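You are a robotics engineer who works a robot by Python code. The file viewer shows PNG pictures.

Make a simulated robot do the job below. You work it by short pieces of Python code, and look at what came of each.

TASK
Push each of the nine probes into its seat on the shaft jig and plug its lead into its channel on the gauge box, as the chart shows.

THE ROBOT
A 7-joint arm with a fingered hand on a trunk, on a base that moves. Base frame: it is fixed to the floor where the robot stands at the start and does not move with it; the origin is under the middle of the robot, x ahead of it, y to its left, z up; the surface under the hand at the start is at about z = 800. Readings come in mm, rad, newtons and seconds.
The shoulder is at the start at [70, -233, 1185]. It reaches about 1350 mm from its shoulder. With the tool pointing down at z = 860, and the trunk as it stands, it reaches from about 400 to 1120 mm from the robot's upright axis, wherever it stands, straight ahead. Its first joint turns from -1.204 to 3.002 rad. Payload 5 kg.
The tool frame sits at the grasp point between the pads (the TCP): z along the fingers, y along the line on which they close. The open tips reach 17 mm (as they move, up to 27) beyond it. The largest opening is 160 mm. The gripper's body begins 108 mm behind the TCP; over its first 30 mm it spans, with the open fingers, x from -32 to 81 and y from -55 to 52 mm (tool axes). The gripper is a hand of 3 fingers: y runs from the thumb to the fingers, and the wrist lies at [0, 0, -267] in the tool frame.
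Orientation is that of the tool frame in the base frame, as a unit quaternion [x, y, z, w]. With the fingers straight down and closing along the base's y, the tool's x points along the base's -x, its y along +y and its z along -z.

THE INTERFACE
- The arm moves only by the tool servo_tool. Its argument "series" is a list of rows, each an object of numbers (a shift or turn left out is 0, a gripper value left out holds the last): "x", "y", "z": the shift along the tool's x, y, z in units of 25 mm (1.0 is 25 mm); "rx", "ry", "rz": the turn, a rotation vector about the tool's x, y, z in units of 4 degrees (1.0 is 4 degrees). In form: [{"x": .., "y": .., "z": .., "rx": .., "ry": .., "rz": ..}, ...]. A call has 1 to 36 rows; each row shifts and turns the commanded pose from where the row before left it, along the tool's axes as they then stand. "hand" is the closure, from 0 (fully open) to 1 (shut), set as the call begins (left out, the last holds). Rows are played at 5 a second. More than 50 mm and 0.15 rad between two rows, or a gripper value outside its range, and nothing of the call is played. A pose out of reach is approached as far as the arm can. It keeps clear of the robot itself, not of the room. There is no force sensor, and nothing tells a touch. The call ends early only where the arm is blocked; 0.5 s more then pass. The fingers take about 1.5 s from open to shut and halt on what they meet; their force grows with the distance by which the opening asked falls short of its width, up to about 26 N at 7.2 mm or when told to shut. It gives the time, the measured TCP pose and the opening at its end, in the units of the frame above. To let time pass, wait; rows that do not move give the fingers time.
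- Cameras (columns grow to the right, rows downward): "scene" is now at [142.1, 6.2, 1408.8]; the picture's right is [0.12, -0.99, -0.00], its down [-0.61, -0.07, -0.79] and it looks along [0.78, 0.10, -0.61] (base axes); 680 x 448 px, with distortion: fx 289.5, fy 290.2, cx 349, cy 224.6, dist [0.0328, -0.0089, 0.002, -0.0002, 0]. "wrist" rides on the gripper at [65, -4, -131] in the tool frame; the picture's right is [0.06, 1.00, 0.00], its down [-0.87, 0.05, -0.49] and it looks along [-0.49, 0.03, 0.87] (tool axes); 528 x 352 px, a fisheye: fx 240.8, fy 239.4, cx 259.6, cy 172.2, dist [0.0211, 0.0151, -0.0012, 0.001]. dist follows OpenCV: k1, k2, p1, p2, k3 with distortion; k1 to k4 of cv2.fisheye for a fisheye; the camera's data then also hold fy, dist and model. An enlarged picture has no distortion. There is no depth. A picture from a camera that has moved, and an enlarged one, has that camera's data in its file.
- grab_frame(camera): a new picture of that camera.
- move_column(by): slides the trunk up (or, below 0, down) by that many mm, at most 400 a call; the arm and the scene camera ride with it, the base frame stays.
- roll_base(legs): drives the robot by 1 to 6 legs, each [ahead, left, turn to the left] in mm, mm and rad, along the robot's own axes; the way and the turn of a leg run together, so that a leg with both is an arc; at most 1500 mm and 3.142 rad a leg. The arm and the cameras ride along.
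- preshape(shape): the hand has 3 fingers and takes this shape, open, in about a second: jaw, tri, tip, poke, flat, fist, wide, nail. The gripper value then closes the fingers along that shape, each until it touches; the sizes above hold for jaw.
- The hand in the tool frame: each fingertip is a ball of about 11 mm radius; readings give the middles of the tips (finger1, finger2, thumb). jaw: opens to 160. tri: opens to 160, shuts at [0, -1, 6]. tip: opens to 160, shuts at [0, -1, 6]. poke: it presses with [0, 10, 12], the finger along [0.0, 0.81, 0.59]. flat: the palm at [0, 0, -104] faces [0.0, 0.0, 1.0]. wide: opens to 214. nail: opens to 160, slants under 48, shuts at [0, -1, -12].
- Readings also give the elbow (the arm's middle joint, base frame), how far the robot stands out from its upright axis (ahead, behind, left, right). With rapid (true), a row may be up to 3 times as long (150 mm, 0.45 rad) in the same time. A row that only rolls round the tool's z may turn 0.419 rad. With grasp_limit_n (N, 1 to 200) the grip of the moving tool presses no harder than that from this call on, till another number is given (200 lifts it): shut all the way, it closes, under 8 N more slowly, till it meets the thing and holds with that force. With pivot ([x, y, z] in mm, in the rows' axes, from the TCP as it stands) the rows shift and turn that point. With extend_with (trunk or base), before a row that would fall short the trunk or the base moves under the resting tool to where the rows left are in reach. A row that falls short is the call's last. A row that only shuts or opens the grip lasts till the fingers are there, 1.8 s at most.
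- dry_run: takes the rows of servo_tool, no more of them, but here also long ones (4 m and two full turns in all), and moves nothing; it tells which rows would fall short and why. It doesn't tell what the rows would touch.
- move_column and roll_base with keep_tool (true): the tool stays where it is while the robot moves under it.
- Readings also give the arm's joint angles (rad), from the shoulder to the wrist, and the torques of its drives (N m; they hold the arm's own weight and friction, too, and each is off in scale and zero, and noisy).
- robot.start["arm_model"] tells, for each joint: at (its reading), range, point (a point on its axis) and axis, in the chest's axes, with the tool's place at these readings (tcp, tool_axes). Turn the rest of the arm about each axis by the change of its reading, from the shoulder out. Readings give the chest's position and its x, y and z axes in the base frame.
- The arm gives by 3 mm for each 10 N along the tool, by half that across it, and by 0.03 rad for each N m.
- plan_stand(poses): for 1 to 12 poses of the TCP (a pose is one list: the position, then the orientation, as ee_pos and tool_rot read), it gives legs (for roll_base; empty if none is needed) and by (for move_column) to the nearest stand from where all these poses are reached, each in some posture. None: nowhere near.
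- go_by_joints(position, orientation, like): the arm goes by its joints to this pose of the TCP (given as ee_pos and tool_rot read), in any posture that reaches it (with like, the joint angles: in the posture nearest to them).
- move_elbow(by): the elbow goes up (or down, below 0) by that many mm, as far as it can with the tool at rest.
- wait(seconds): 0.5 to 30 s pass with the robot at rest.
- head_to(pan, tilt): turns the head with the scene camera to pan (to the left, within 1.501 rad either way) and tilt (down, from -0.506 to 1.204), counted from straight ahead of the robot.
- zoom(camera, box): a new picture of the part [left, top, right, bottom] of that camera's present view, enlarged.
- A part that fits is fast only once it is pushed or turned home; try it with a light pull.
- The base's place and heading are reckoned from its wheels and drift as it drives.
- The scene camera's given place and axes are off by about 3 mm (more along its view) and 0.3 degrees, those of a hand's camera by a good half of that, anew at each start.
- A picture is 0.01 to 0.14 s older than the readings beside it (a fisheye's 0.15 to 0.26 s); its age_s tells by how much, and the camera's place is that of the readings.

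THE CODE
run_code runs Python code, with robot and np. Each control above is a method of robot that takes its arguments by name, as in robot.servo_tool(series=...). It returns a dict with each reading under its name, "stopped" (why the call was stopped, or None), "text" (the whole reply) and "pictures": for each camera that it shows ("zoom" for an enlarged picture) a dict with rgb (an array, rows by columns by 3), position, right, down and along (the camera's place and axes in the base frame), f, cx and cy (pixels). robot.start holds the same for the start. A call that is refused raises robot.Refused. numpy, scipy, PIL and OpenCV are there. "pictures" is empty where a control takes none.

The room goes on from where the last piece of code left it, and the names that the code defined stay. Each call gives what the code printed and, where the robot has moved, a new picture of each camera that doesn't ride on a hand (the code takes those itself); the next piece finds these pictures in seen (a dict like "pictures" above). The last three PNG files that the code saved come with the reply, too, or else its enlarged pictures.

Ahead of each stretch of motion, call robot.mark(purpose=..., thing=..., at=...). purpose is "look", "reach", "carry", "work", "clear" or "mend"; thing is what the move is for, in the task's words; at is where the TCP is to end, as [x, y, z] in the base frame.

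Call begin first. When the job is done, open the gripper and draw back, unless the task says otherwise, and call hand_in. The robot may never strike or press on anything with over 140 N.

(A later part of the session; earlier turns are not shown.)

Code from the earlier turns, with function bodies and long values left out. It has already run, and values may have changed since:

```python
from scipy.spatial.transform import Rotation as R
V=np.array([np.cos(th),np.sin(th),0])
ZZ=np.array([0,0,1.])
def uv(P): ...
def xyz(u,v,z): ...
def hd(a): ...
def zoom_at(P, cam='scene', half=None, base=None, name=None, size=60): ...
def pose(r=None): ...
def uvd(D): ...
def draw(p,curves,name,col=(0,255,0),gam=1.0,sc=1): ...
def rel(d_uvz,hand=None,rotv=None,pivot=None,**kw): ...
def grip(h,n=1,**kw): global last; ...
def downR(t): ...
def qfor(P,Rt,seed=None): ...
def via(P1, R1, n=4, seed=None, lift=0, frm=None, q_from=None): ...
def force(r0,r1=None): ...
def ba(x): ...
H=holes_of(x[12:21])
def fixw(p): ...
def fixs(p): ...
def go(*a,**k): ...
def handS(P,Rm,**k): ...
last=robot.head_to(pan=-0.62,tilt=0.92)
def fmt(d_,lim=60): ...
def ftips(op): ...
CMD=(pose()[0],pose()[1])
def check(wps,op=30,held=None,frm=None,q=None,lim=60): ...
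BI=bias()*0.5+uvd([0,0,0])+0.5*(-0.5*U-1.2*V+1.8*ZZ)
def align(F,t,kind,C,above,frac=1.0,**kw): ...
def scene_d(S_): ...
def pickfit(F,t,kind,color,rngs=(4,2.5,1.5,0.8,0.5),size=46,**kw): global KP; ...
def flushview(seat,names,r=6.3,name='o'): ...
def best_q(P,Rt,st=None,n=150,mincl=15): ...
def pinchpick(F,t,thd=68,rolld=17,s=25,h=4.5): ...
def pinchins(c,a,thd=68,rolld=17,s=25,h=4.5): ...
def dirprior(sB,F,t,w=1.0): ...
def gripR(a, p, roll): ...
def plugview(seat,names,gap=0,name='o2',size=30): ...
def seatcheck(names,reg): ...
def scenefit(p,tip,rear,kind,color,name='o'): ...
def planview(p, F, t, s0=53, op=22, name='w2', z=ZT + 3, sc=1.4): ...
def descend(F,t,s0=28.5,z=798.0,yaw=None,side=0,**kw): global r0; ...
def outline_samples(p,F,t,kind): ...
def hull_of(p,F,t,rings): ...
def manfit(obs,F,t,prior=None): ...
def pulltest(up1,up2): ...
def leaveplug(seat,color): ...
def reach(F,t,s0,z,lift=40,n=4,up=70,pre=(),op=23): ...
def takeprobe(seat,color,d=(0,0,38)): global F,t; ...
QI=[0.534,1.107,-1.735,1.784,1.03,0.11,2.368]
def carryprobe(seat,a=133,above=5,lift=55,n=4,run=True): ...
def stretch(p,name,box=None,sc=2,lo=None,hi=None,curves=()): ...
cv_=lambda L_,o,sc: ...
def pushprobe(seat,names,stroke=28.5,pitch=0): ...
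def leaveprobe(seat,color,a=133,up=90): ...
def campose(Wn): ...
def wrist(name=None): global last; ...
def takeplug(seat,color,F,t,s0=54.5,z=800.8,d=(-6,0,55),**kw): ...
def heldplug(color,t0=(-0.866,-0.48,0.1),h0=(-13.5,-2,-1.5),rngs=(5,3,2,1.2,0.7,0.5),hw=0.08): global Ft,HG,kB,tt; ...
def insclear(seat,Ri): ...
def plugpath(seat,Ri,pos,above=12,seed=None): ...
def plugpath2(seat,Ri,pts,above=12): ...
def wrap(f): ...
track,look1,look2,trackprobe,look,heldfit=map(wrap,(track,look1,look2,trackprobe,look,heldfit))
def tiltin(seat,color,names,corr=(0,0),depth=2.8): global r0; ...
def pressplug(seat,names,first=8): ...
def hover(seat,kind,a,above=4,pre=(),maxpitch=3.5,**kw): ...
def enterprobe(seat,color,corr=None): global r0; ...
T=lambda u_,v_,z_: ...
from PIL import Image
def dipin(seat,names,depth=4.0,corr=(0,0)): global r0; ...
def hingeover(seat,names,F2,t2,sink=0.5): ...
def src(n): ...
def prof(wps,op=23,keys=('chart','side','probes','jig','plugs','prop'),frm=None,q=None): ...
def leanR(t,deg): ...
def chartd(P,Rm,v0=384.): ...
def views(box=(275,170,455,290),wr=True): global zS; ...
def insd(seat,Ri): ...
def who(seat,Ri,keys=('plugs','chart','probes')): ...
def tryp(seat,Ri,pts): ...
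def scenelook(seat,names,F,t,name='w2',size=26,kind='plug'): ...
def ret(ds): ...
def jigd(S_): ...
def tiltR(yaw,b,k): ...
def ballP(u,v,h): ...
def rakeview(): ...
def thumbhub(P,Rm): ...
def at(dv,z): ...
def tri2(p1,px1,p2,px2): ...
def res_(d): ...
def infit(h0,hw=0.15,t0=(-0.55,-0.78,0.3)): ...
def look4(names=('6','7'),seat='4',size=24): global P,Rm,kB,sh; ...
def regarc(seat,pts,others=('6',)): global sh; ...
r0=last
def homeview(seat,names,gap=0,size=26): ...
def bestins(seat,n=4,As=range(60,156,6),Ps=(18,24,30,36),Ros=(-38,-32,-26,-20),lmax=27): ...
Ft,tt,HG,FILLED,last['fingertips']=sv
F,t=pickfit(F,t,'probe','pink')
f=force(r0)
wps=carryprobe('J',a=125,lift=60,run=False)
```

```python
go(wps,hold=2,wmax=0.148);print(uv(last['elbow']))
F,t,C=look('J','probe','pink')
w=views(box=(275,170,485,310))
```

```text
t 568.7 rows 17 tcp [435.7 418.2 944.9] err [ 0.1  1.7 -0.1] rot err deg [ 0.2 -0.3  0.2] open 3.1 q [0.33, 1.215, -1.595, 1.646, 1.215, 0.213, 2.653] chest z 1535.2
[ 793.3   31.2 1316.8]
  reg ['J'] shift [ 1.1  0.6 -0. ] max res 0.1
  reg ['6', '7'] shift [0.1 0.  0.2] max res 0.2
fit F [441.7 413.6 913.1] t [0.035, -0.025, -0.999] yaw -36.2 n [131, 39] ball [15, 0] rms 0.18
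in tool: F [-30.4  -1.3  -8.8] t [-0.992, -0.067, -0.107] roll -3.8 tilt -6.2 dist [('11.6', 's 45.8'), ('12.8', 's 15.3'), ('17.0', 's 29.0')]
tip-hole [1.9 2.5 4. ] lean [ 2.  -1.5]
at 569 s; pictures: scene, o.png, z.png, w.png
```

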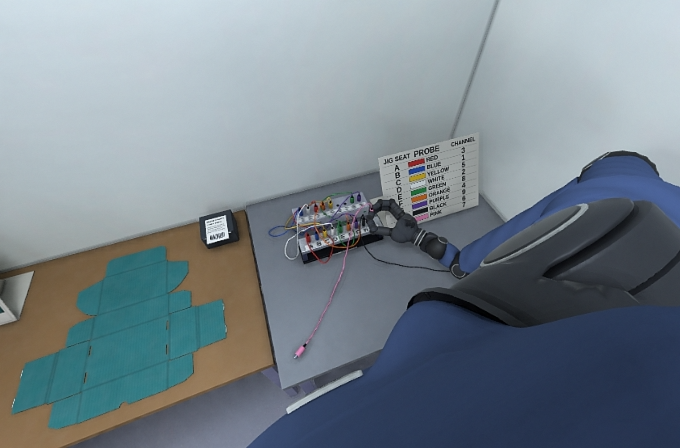

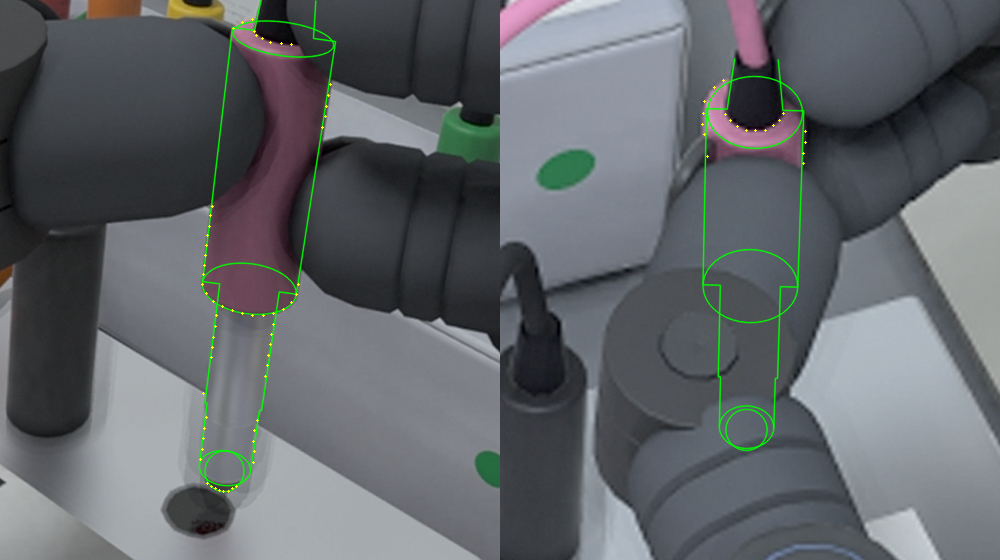

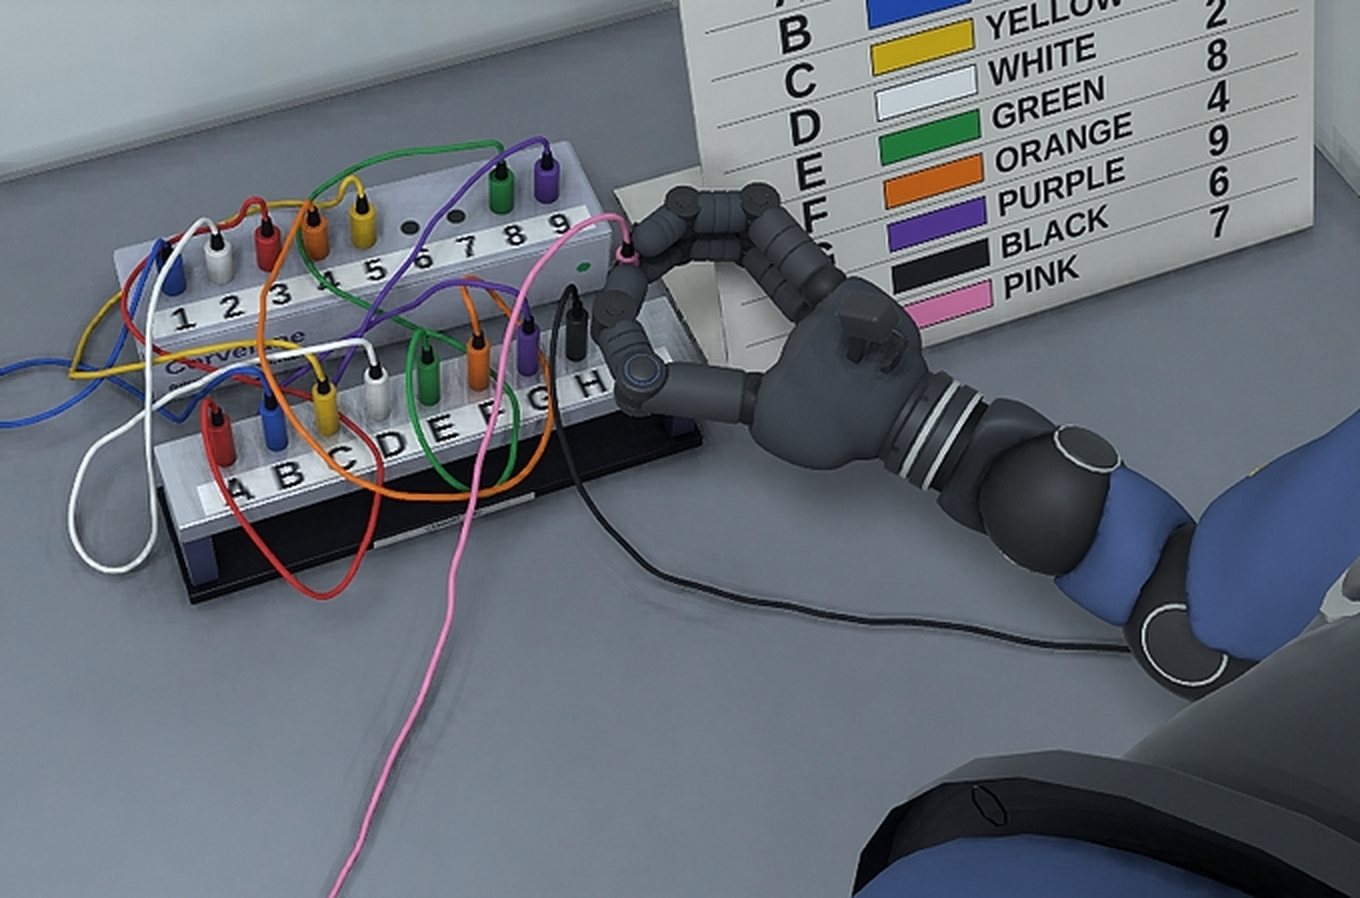

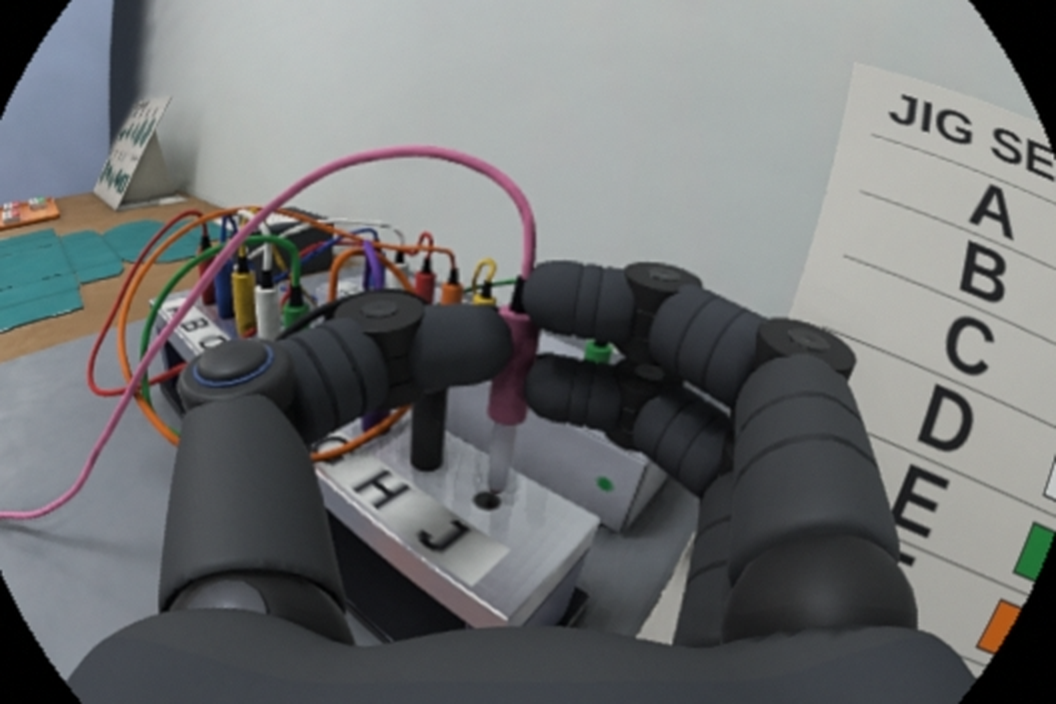

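```python
align(F,t,'probe',C,3.0,frac=0.15,hold=2,vmax=8)
F,t,C=look('J','probe','pink')
P,Rm=pose();print('home',fmt(scene_d(handS(P-ZZ*37,Rm,ft=last['fingertips'])),40))
```

```text
shift [-1.9 -2.5 -1. ] turn 0.4
t 569.5 rows 4 tcp [435.2 414.6 943.5] err [ 1.2  0.9 -0.6] rot err deg [ 0.2 -0.1  0.2] open 3.1 q [0.325, 1.211, -1.593, 1.646, 1.222, 0.215, 2.656] chest z 1535.2
  reg ['J'] shift [ 1.3  0.1 -0.5] max res 0.1
  reg ['6', '7'] shift [0.  0.1 0.1] max res 0.0
fit F [440.5 411.3 912.6] t [0.025, -0.021, -0.999] yaw -40.8 n [131, 40] ball [15, 0] rms 0.19
in tool: F [-30.4  -1.3  -8.7] t [-0.992, -0.067, -0.104] roll -3.9 tilt -6.0 dist [('11.6', 's 45.8'), ('12.9', 's 15.3'), ('17.0', 's 29.0')]
tip-hole [0.4 0.3 3.4] lean [ 1.4 -1.2]
home {'table': 40, 'jig': 6, 'chart': 13, 'probes': 6}
at 570 s; pictures: scene, o.png
```

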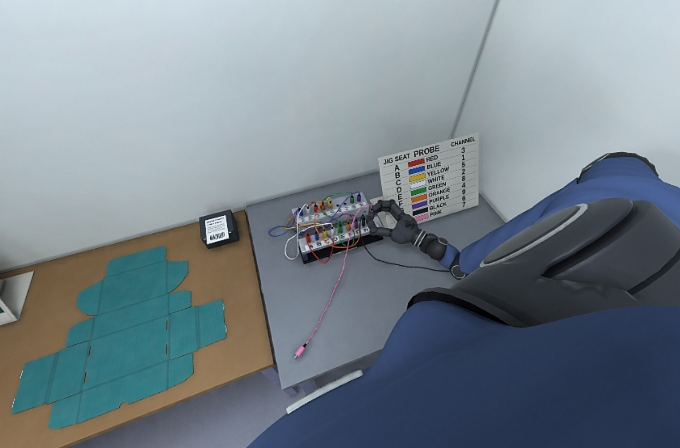

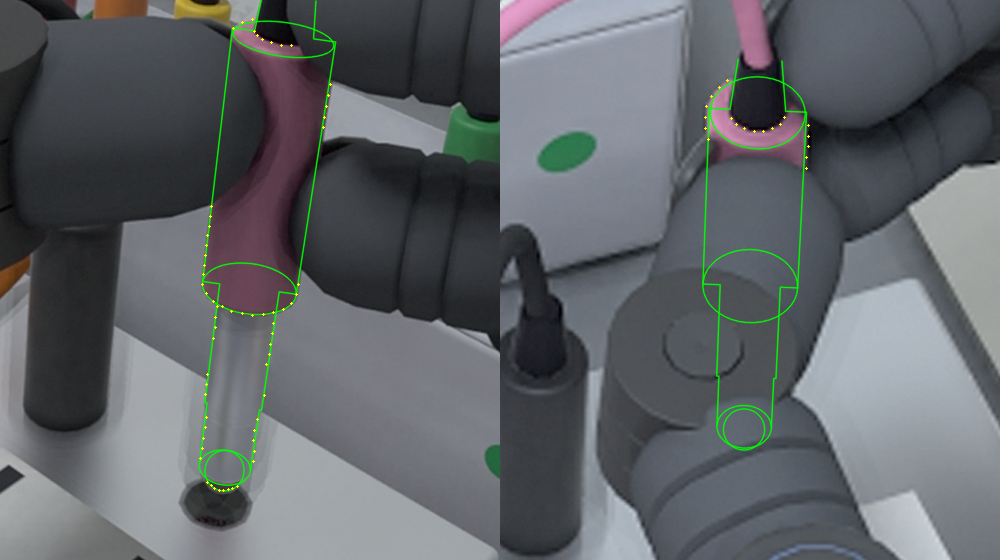

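```python
ok=enterprobe('J','pink',corr=(-0.2,-0.6));print(ok)
if ok: pushprobe('J',[],stroke=29,pitch=2.5)
else: trackprobe('J',['J'])
```

```text
t 570.9 rows 5 tcp [435.2 414.2 933.6] err [ 1.4  1.  -0. ] rot err deg [ 0.3 -0.1  0.1] open 2.8 q [0.316, 1.194, -1.588, 1.62, 1.227, 0.222, 2.665] chest z 1535.1
[ 0.2 -0.7  0.6]
True
pitch 1.4 {'jig': 6, 'chart': 17, 'probes': 8}
t 572.4 rows 6 tcp [434.  414.  908.7] err [0.1 0.8 4.1] rot err deg [ 0.6 -0.6  0.1] open 2.6 q [0.328, 1.173, -1.614, 1.583, 1.213, 0.209, 2.676] chest z 1534.7
[ 2.  -4.2 16.2]
t 573.2 rows 4 tcp [435.4 414.4 906.3] err [1.5 1.2 5.1] rot err deg [ 0.5 -0.5  0.3] open 2.3 q [0.325, 1.169, -1.613, 1.574, 1.213, 0.211, 2.679] chest z 1534.7
[ 0.3 -4.1 16.9]
at 573 s; pictures: scene, o.png
```

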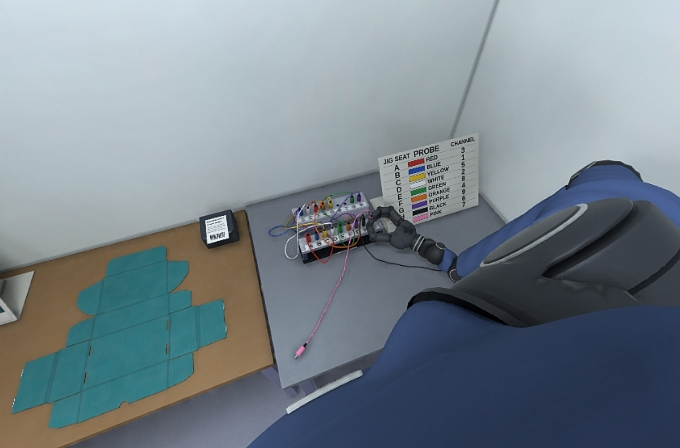

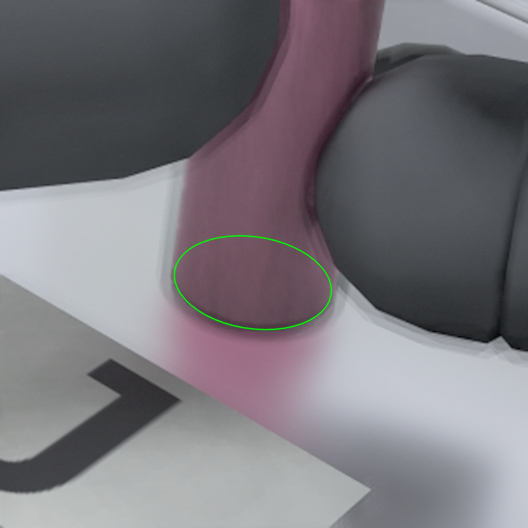

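```python
rel([0,-0.8,-3.5],vmax=3,hold=1);print(force(r0))
pulltest(8.5,4);flushview('J',[])
zb=fixs(robot.zoom(camera='scene',box=[275,320,345,375])['pictures']['zoom']);draw(zb,[],'z',gam=0.7,sc=1.5)
```

```text
t 574.1 rows 4 tcp [435.8 414.  905.9] err [2.  1.6 8.2] rot err deg [ 0.6 -0.6 -0.1] open 2.3 q [0.323, 1.166, -1.611, 1.571, 1.215, 0.211, 2.681] chest z 1532.7
[ 1.  -3.5 23.6]
unloaded [ 2.6 -1.8 -0.3] [436.7 413.3 905.4]
pull [ 3.8 -2.8 -3.4] [436.5 413.1 905.7]
at 576 s; pictures: scene, o.png, z.png
```

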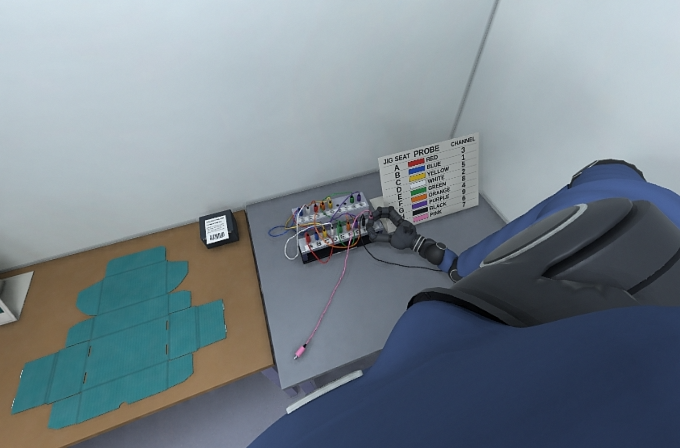

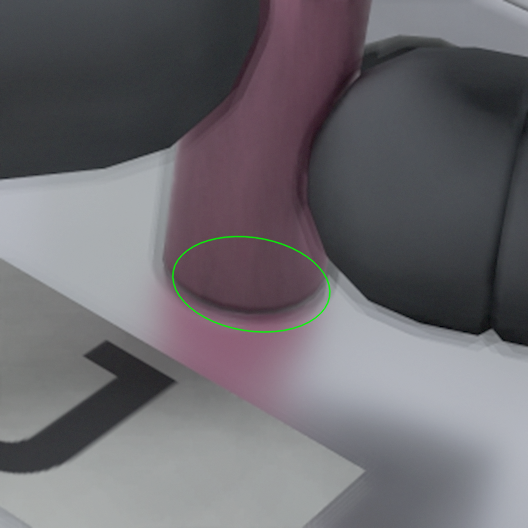

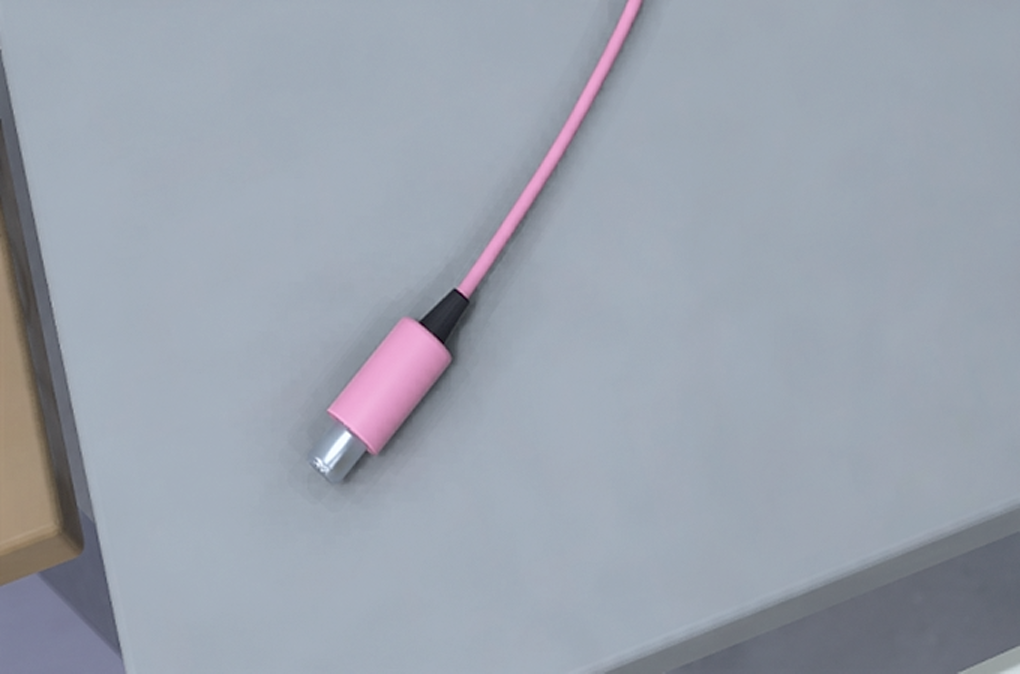

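```python
FILLED.add('J');P0,R0=CMD
F,t=scenefit(zb,(322/1.5,472/1.5),(463/1.5,292/1.5),'plug','pink')
pre=[(P0-hd(120)*8+ZZ*7,R0),(P0-hd(108)*36+ZZ*26,R0),(P0-hd(100)*70+ZZ*90,R0)]
wps,Pg=reach(F,t,54,845,lift=50,up=45,pre=pre,n=5)
prof(wps,op=22)
go(wps,dry=True,wmax=0.148);
Pq=Pg.copy();Pq[2]=799;print(best_q(Pq,downR(t))[:2])
```

```text
fit F [ 58.7  75.4 806. ] t [-0.843, -0.538, -0.0] yaw -147.4 n [170] ball [0] rms 0.13
rows 37 hand {'table': 47, 'box': 90, 'jig': 18, 'chart': 25, 'probes': 7, 'prop': 94} arm {'table': 63, 'side': 65} joint margin 0.05 q end [1.02, 0.58, -1.83, 2.18, -1.37, -0.69, -0.29] elbow [ 480.  302. 1275.]
[438. 401. 917.] {'chart': 24, 'probes': 6, 'jig': 17} arm {'table': 62} [ 790.   32. 1305.] [ 0.3  1.2 -1.6  1.6  1.2  0.2  2.7]
[444. 375. 944.] {'chart': 56, 'probes': 29, 'jig': 44} arm {'table': 89} [ 805.   23. 1331.] [ 0.3  1.2 -1.6  1.7  1.2  0.2  2.6]
[445. 353. 979.] {'probes': 60} arm {'side': 97} [ 820.   15. 1363.] [ 0.3  1.3 -1.6  1.8  1.2  0.2  2.6]
[437. 338. 998.] {} arm {'side': 87} [ 831.   11. 1391.] [ 0.3  1.4 -1.7  1.9  1.2  0.2  2.5]
[ 419.  325. 1002.] {} arm {'side': 79} [ 838.    8. 1418.] [ 0.3  1.4 -1.7  1.9  1.1  0.2  2.4]
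[ 401.  312. 1005.] {} arm {'side': 73} [ 845.    5. 1443.] [ 0.4  1.5 -1.7  2.   0.9  0.2  2.3]
[ 383.  299. 1007.] {} arm {'side': 68} [ 850.    0. 1466.] [ 0.4  1.5 -1.7  2.   0.8  0.2  2.2]
[ 368.  289. 1007.] {} arm {'side': 66} [ 852.   -2. 1479.] [ 0.4  1.5 -1.6  2.1  0.7  0.3  2. ]
[ 355.  280. 1006.] {} arm {'side': 65} [ 853.   -3. 1486.] [ 0.5  1.5 -1.6  2.1  0.6  0.3  1.9]
[ 342.  271. 1005.] {} arm {'side': 64} [ 853.   -3. 1492.] [ 0.5  1.6 -1.6  2.1  0.4  0.3  1.8]
[ 330.  262. 1004.] {} arm {'side': 64} [ 853.   -2. 1496.] [ 0.5  1.6 -1.6  2.1  0.3  0.3  1.7]
[ 317.  254. 1003.] {} arm {'side': 65} [ 853.   -0. 1497.] [ 0.6  1.6 -1.6  2.1  0.2  0.3  1.6]
[ 306.  245. 1001.] {} arm {'side': 66} [ 851.    4. 1494.] [ 0.6  1.6 -1.5  2.1  0.   0.3  1.5]
[295. 238. 998.] {} arm {'side': 69} [ 849.   11. 1488.] [ 0.6  1.5 -1.5  2.1 -0.1  0.3  1.4]
[285. 231. 995.] {} arm {'side': 72} [ 845.   18. 1481.] [ 0.6  1.5 -1.5  2.1 -0.2  0.3  1.3]
[275. 224. 992.] {} arm {'side': 77} [ 841.   28. 1472.] [ 0.7  1.5 -1.5  2.1 -0.3  0.3  1.2]
[264. 216. 989.] {} arm {'side': 82} [ 835.   38. 1463.] [ 0.7  1.5 -1.5  2.1 -0.4  0.3  1.1]
[254. 209. 985.] {} arm {'side': 89} [ 829.   51. 1453.] [ 0.7  1.4 -1.5  2.2 -0.5  0.2  0.9]
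[244. 202. 982.] {} arm {'side': 96} [ 821.   64. 1443.] [ 0.8  1.4 -1.4  2.2 -0.6  0.2  0.9]
[235. 196. 978.] {} arm {} [ 812.   79. 1432.] [ 0.8  1.4 -1.4  2.2 -0.6  0.2  0.8]
[226. 190. 973.] {} arm {} [ 801.   94. 1421.] [ 0.8  1.3 -1.4  2.2 -0.7  0.1  0.7]
[217. 183. 968.] {} arm {} [ 790.  110. 1410.] [ 0.8  1.3 -1.4  2.2 -0.8  0.1  0.6]
[208. 177. 963.] {} arm {} [ 777.  126. 1400.] [ 0.9  1.2 -1.5  2.2 -0.8  0.1  0.5]
[199. 171. 958.] {} arm {} [ 762.  143. 1390.] [ 0.9  1.2 -1.5  2.2 -0.9  0.   0.4]
[190. 164. 953.] {} arm {} [ 746.  160. 1380.] [ 0.9  1.2 -1.5  2.2 -0.9 -0.1  0.3]
[181. 158. 948.] {} arm {} [ 729.  177. 1371.] [ 0.9  1.1 -1.5  2.2 -1.  -0.1  0.2]
[172. 152. 943.] {} arm {} [ 709.  194. 1361.] [ 0.9  1.1 -1.5  2.2 -1.1 -0.2  0.2]
[164. 146. 937.] {} arm {} [ 687.  212. 1351.] [ 1.   1.  -1.5  2.2 -1.1 -0.2  0.1]
[156. 140. 930.] {} arm {} [ 663.  230. 1342.] [ 1.   1.  -1.6  2.2 -1.2 -0.3  0.1]
[147. 135. 924.] {} arm {} [ 637.  246. 1332.] [ 1.   0.9 -1.6  2.2 -1.2 -0.3  0. ]
[139. 129. 917.] {} arm {} [ 609.  262. 1323.] [ 1.   0.8 -1.6  2.2 -1.3 -0.4 -0. ]
[131. 123. 911.] {} arm {} [ 580.  276. 1314.] [ 1.   0.8 -1.6  2.3 -1.3 -0.5 -0.1]
[122. 117. 904.] {} arm {} [ 549.  288. 1306.] [ 1.   0.7 -1.7  2.3 -1.4 -0.5 -0.1]
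[114. 112. 898.] {} arm {} [ 518.  298. 1297.] [ 1.   0.7 -1.7  2.3 -1.4 -0.6 -0.1]
[107. 106. 888.] {} arm {} [ 483.  314. 1301.] [ 1.1  0.6 -1.8  2.3 -1.4 -0.6 -0.2]
[104. 104. 860.] {} arm {} [ 477.  307. 1283.] [ 1.   0.6 -1.8  2.2 -1.4 -0.7 -0.2]
[104. 104. 845.] {} arm {} [ 480.  302. 1275.] [ 1.   0.6 -1.8  2.2 -1.4 -0.7 -0.3]
dry 36 every row is in reach
fingertips at the last pose, as now bent (base frame): [[587.0, 278.0, 856.0], [565.0, 299.0, 855.0], [595.0, 306.0, 857.0]]
(np.float64(0.39989243416983555), array([ 1.2,  0.5, -2.1,  2.1, -1.1, -0.7, -0.3]))
at 576 s; pictures: scene, o.png
```

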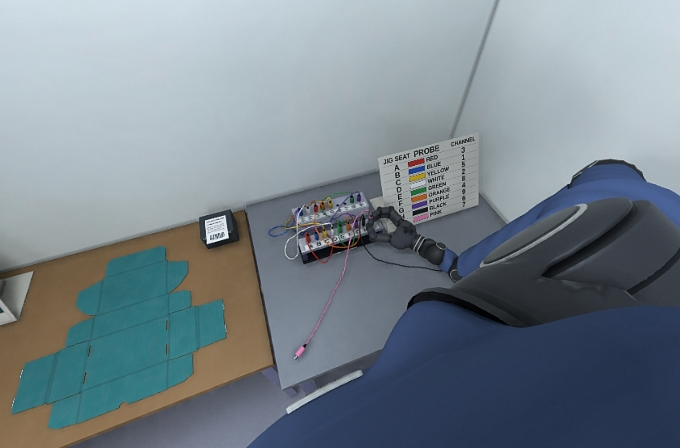

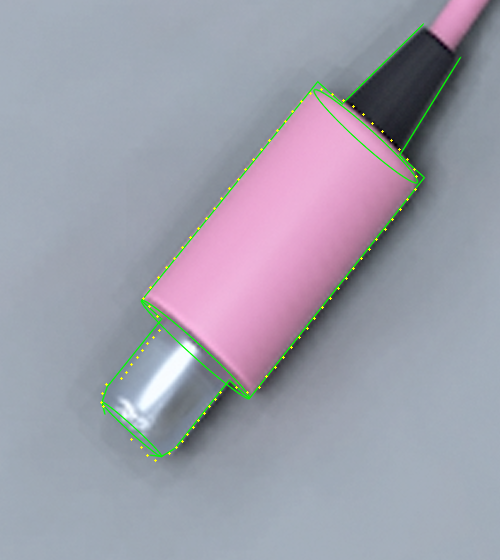

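```python
robot.mark(purpose='clear',thing='pink probe',at=[float(x) for x in pre[-1][0]])
grip(0.865,grasp_limit_n=24)
go(wps[:3],ease=False,show=False,vmax=30)
robot.mark(purpose='reach',thing='pink plug',at=[float(x) for x in (Pg[0],Pg[1],800)])
go(wps[3:],hold=1,wmax=0.148);print(uv(last['elbow']),last['fingertips'])
F,t=pickfit(F,t,'plug','pink',stemw=1)
planview(fixw(zoom_at(F-t*35,'wrist',size=60)),F,t,s0=54.5)
w=views()
```

```text
t 577.1 open 21.2 [[14.6, 21.4, -11.9], [-14.4, 22.0, -11.3], [-0.8, -23.2, -12.8]] tcp [434.7 414.8 907.2] tq [14.41, 32.85, 9.13, 6.5, 3.24, 0.62, 0.4] None
t 585.3 rows 34 tcp [105.8 105.5 842.9] err [ 1.6  1.  -2.1] rot err deg [-0.3 -0.1 -0.1] open 21.2 q [1.182, 0.529, -2.03, 2.194, -1.218, -0.654, -0.246] chest z 1534.7
[ 438.2  334.6 1329.6] [[14.6, 21.4, -11.9], [-14.4, 22.0, -11.3], [-0.8, -23.2, -12.8]]
fit F [ 62.2  74.4 806. ] t [-0.844, -0.536, -0.0] yaw -147.6 n [142] ball [0] rms 0.13
at 585 s; pictures: scene, w2.png, z.png, w.png
```

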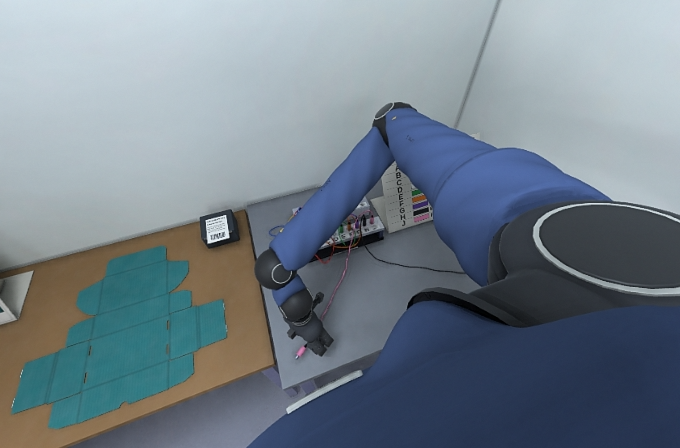

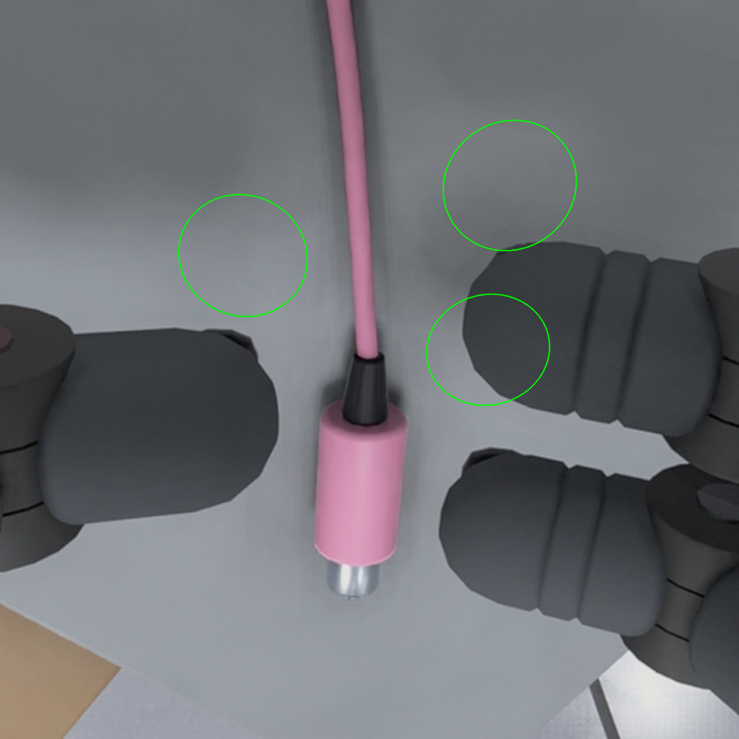

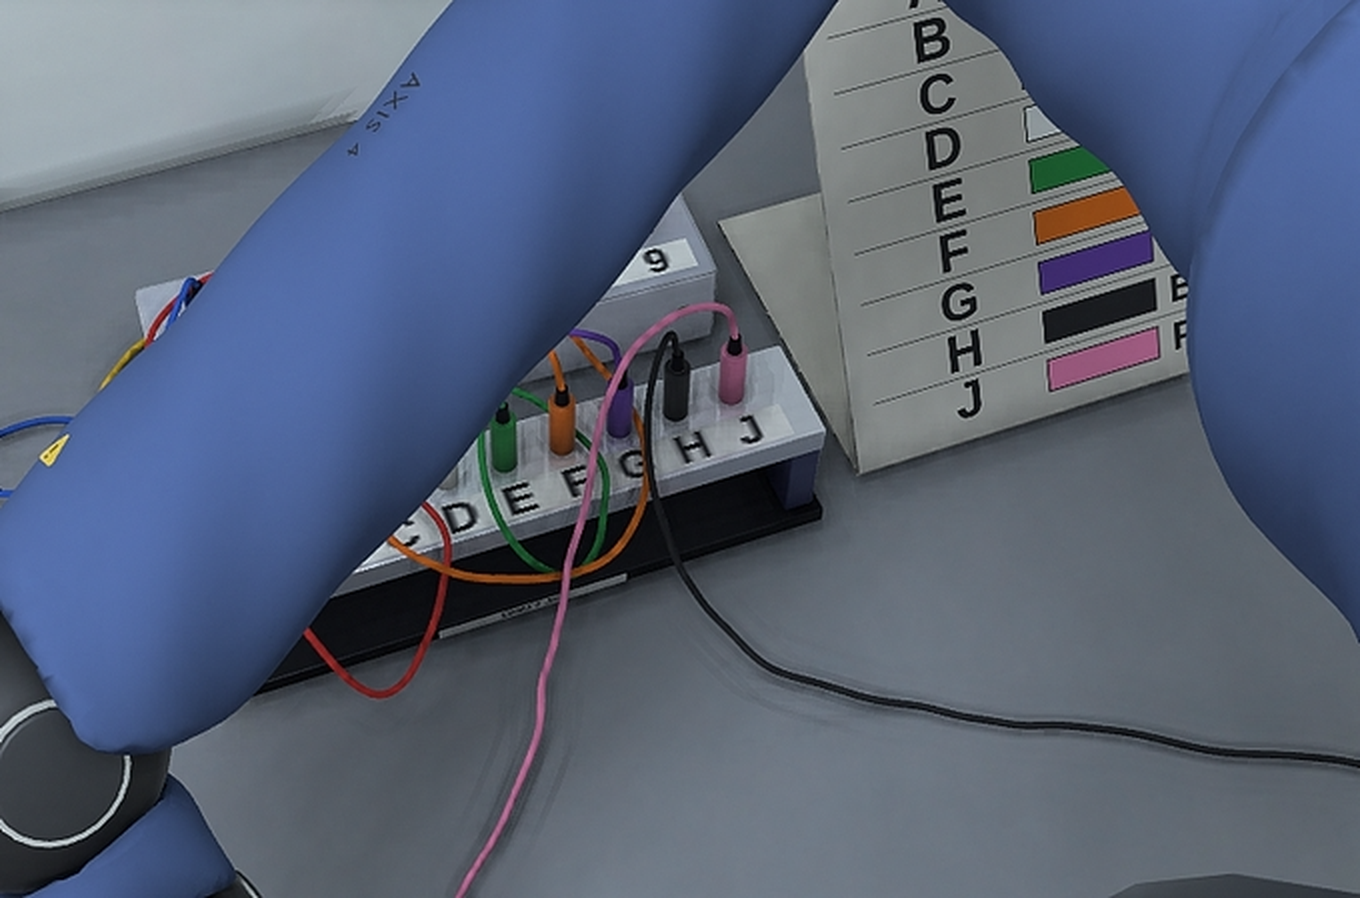

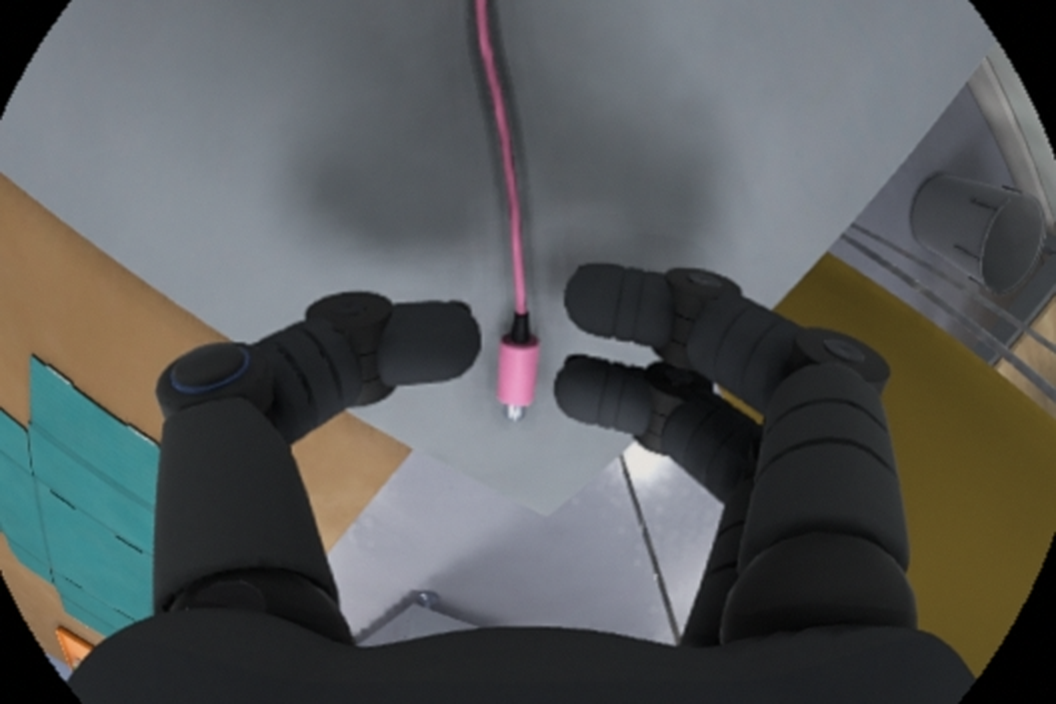

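```python
descend(F,t,s0=53.5,z=799.6,yaw=215)
f=force(r0)
if f[2]<2: rel([0,0,-1.3],vmax=3,hold=0);print(force(r0))
grip(1.0,n=4,grasp_limit_n=5)
robot.mark(purpose='carry',thing='pink plug to channel 7',at=[float(x) for x in H['7']+ZZ*60])
rel([2,2,16],vmax=8,ease=False,show=False)
rel([14,14,39],vmax=14,hold=2,grasp_limit_n=24);print(last['fingertips'])
F,t=heldplug('pink',t0=(-0.85,-0.5,0.14),h0=(-14,-3,-2),hw=0.25)
w=wrist();Image.fromarray(w['rgb']).resize((1056,704),Image.LANCZOS).save('w.png')
```

```text
t 586.7 rows 6 tcp [105.2 102.1 797.3] err [ 0.4  0.4 -1.3] rot err deg [-0.1  0.  -0.3] open 21.6 q [1.121, 0.532, -2.04, 2.115, -1.145, -0.689, -0.384] chest z 1534.8
force [-1.1 -0.7  5.9] off [-2.2 -1.  -8.7]
t 588.0 open 0.0 [[14.7, 6.5, -12.1], [-15.0, 7.6, -11.7], [0.1, -11.6, -13.5]] tcp [105.2 102.4 797.5] tq [35.19, 1.46, 11.04, 9.49, -0.13, 0.04, 0.49] None
t 590.9 rows 7 tcp [121.8 119.5 852.8] err [ 1.   1.8 -0.8] rot err deg [-0.1  0.  -0.4] open 0.0 q [1.199, 0.578, -2.023, 2.208, -1.21, -0.637, -0.326] chest z 1534.5
[[15.0, 5.2, -11.9], [-14.8, 5.0, -12.9], [0.1, -9.5, -12.3]]
fit F [ 71.  115.4 836.8] t [-0.917, 0.012, -0.398] yaw 179.2 n [46] ball [0] rms 0.12
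in tool: F [-44.7 -26.   14.1] t [-0.748, -0.535, 0.394] roll -35.6 tilt 23.2 dist [('9.7', 's 71.6'), ('11.3', 's 49.6'), ('14.1', 's 52.7')]
hinge [-14.1  -4.   -2. ]
at 591 s; pictures: scene, o.png, w.png
```

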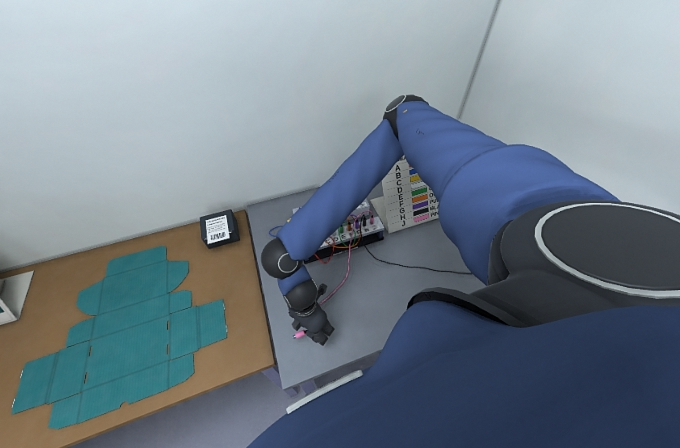

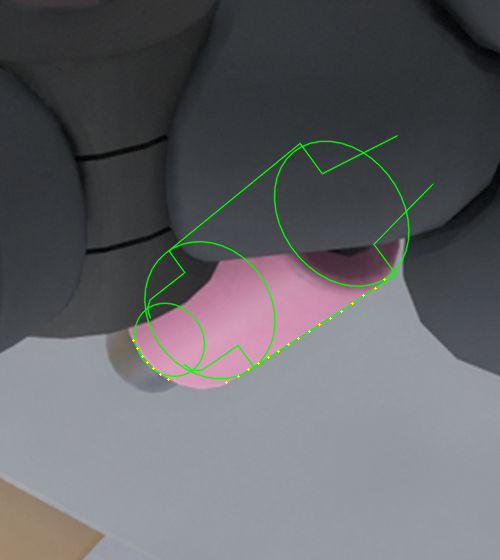

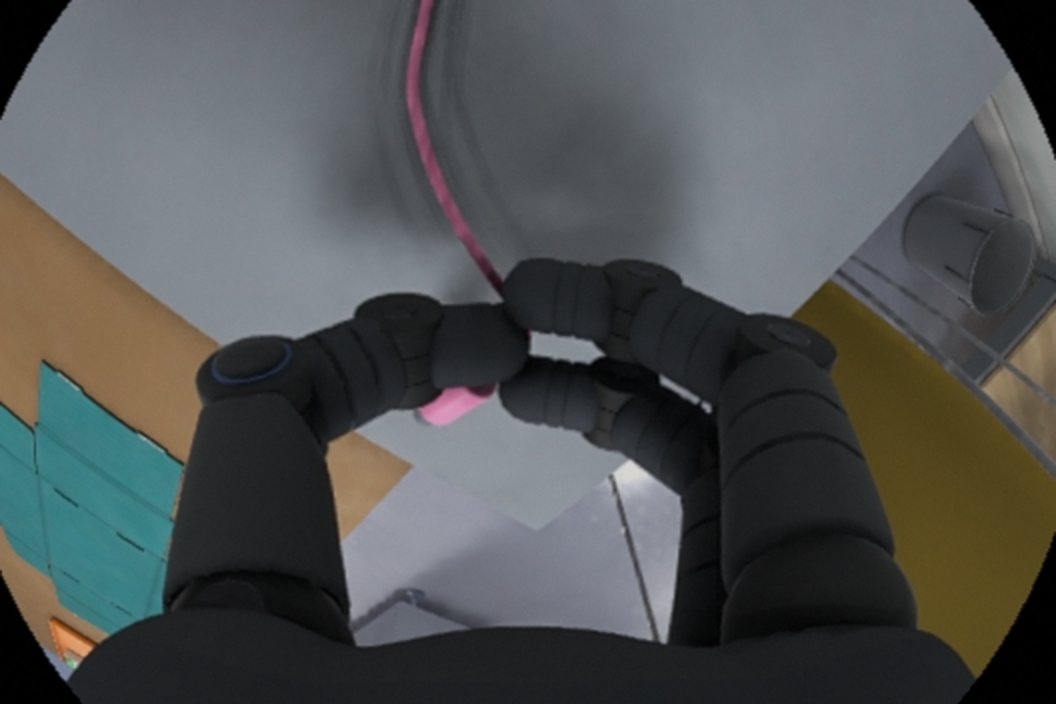

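```python
F,t=heldplug('pink',t0=(-0.74,-0.61,0.28),h0=(-14,-3,-2),hw=0.2,rngs=(3,2,1.2,0.7,0.5))
bestins('7',n=8,As=range(110,140,4),Ps=(25,28,31,34,37),Ros=(-48,-44,-40,-36,-32))
```

```text
fit F [ 70.5 117.2 839.9] t [-0.943, 0.064, -0.327] yaw 176.1 n [75] ball [0] rms 0.07
in tool: F [-44.  -27.8  11.1] t [-0.739, -0.591, 0.322] roll -38.7 tilt 18.8 dist [('11.2', 's 70.5'), ('11.4', 's 48.7'), ('15.2', 's 51.0')]
hinge [-13.7  -3.5  -2.2]
   6.0 (130, 37, -48, 20, {'box': 24, 'jig': 32, 'chart': 19, 'probes': 27, 'plugs': 8})
   5.7 (126, 37, -48, 20, {'box': 24, 'jig': 32, 'chart': 27, 'probes': 25, 'plugs': 8})
   5.7 (130, 34, -48, 17, {'box': 23, 'jig': 31, 'chart': 17, 'probes': 21, 'plugs': 8})
   5.4 (122, 37, -48, 20, {'box': 24, 'jig': 33, 'chart': 35, 'probes': 25, 'plugs': 8})
   5.4 (126, 34, -48, 17, {'box': 23, 'jig': 31, 'chart': 25, 'probes': 18, 'plugs': 8})
   5.3 (130, 37, -44, 19, {'box': 26, 'jig': 34, 'chart': 20, 'probes': 28, 'plugs': 8})
   5.2 (118, 37, -48, 20, {'box': 24, 'jig': 33, 'probes': 22, 'plugs': 8})
   5.2 (122, 34, -48, 17, {'box': 23, 'jig': 31, 'chart': 34, 'probes': 18, 'plugs': 7})
at 591 s; pictures: o.png
```

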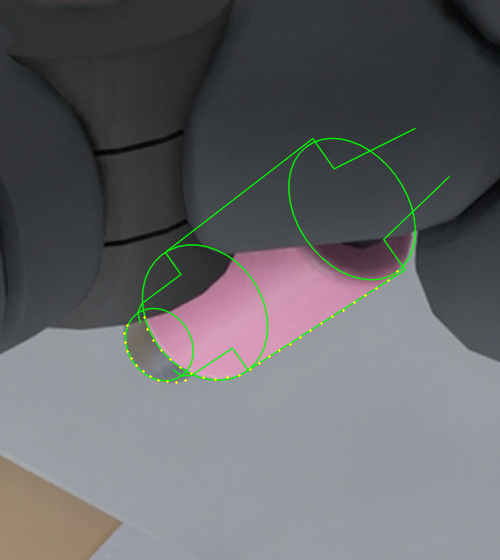

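```python
Ri=gripR(127,33,-44);print(insd('7',Ri))
P3=xyz(205,440,1230);R3=gripR(138,22,-35)
qb,e=qfor(P3,R3,[0.7,1.5,-1.2,2.3,0.0,-0.3,2.3]);print(qb,e)
w_,qb=via(P3,R3,n=5,seed=qb)
pts=[(150,165,915),(175,220,985),(190,285,1060),(198,360,1145),(205,440,1230)]
wps=[(xyz(*p_),b_) for p_,(a,b_) in zip(pts,w_)]
P1=H['7']+ZZ*50+V*8-Ri@(Ft+tt*11)-BI
wps+=[(xyz(*p_[:3]),gripR(*p_[3:])) for p_ in [(215,480,1240,138,20,-35),(245,492,1140,135,24,-38),(320,530,1050,130,30,-42)]]+[(P1+ZZ*25,Ri),(P1,Ri)]
for a,b_ in wps: print(uv(a),uvd(b_[:,2]*100),uvd(b_[:,0]*100))
check(wps,op=2,lim=70)
go(wps,dry=True,wmax=0.148);
```

```text
(np.float64(14.983861135623746), {'table': np.float64(83.89295869582054), 'wall': np.float64(158.93726165412022), 'side': np.float64(421.92451225703894), 'box': np.float64(24.39295869582054), 'jig': np.float64(31.655278520534075), 'chart': np.float64(22.80011064112282), 'black': np.float64(393.5503544198731), 'probes': np.float64(18.066557359416258), 'plugs': np.float64(6.45194120877332), 'prop': np.float64(81.97410851569427)})
[ 0.7  1.5 -1.2  2.3 -0.  -0.3  2.3] 0.004433837387845813
[150. 165. 915.] [-25.3  -6.9 -96.5] [ 94.2 -24.5 -22.9]
[175. 220. 985.] [-48.4   0.6 -87.5] [ 42.  -87.5 -23.9]
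[ 190.  285. 1060.] [-64.   18.9 -74.4] [-28.6 -95.8   0.2]
[ 198.  360. 1145.] [-70.2  41.6 -57.8] [-68.5 -61.7  38.7]
[ 205.  440. 1230.] [-68.9  62.  -37.5] [-61.2 -22.1  76. ]
[ 215.  480. 1240.] [-69.8  62.9 -34.2] [-59.2 -23.9  77. ]
[ 245.  492. 1140.] [-64.6  64.6 -40.7] [-66.2 -20.9  72. ]
[ 320.  530. 1050.] [-55.7  66.3 -50. ] [-75.1 -14.5  64.4]
[364.9 568.3 990.8] [-50.5  67.  -54.5] [-79.1 -10.5  60.3]
[364.9 568.3 965.8] [-50.5  67.  -54.5] [-79.1 -10.5  60.3]
rows 38 hand {'table': 59, 'chart': 41, 'probes': 66, 'plugs': 52} arm {'side': 86, 'chart': 103, 'prop': 117} joint margin 0.16 q end [0.96, 1.31, -1.72, 1.81, 0.15, -0.18, 2.12] elbow [ 796.  107. 1430.]
dry 19 every row is in reach
fingertips at the last pose, as now bent (base frame): [[1081.0, 126.0, 984.0], [1087.0, 102.0, 967.0], [1073.0, 116.0, 968.0]]
at 591 s; pictures: scene
```

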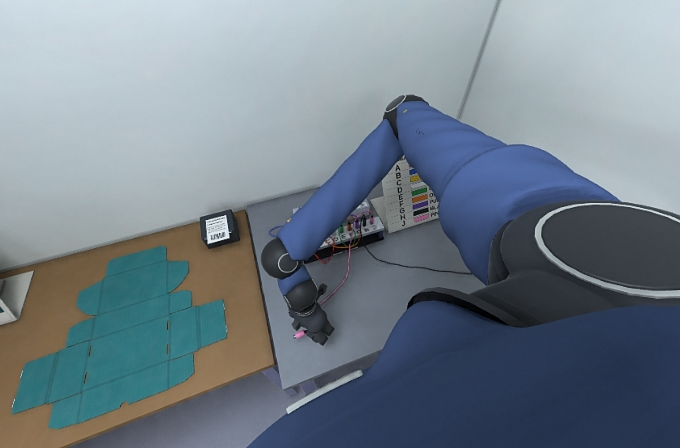

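```python
go(wps,hold=2,wmax=0.148);print(last['fingertips'])
F,t=heldplug('pink',t0=tt,h0=HG,hw=0.2,rngs=(4,3,2,1.2,0.7,0.5))
w=views()
```

```text
t 599.9 rows 39 tcp [368.5 569.7 967.4] err [3.6 1.4 1.6] rot err deg [ 0.  -0.1 -0.1] open 0.0 q [0.983, 1.323, -1.731, 1.824, 0.145, -0.185, 2.122] chest z 1534.2
[[15.1, 4.6, -10.3], [-15.0, 3.6, -11.7], [-0.5, -8.4, -11.3]]
fit F [383.3 559.8 916.7] t [0.137, -0.198, -0.97] yaw -55.3 n [58] ball [0] rms 0.09
in tool: F [-40.9 -32.   11.2] t [-0.673, -0.666, 0.322] roll -44.7 tilt 18.8 dist [('13.4', 's 69.0'), ('10.4', 's 48.5'), ('13.5', 's 50.1')]
hinge [-13.3  -4.7  -2. ]
at 600 s; pictures: scene, o.png, z.png, w.png
```

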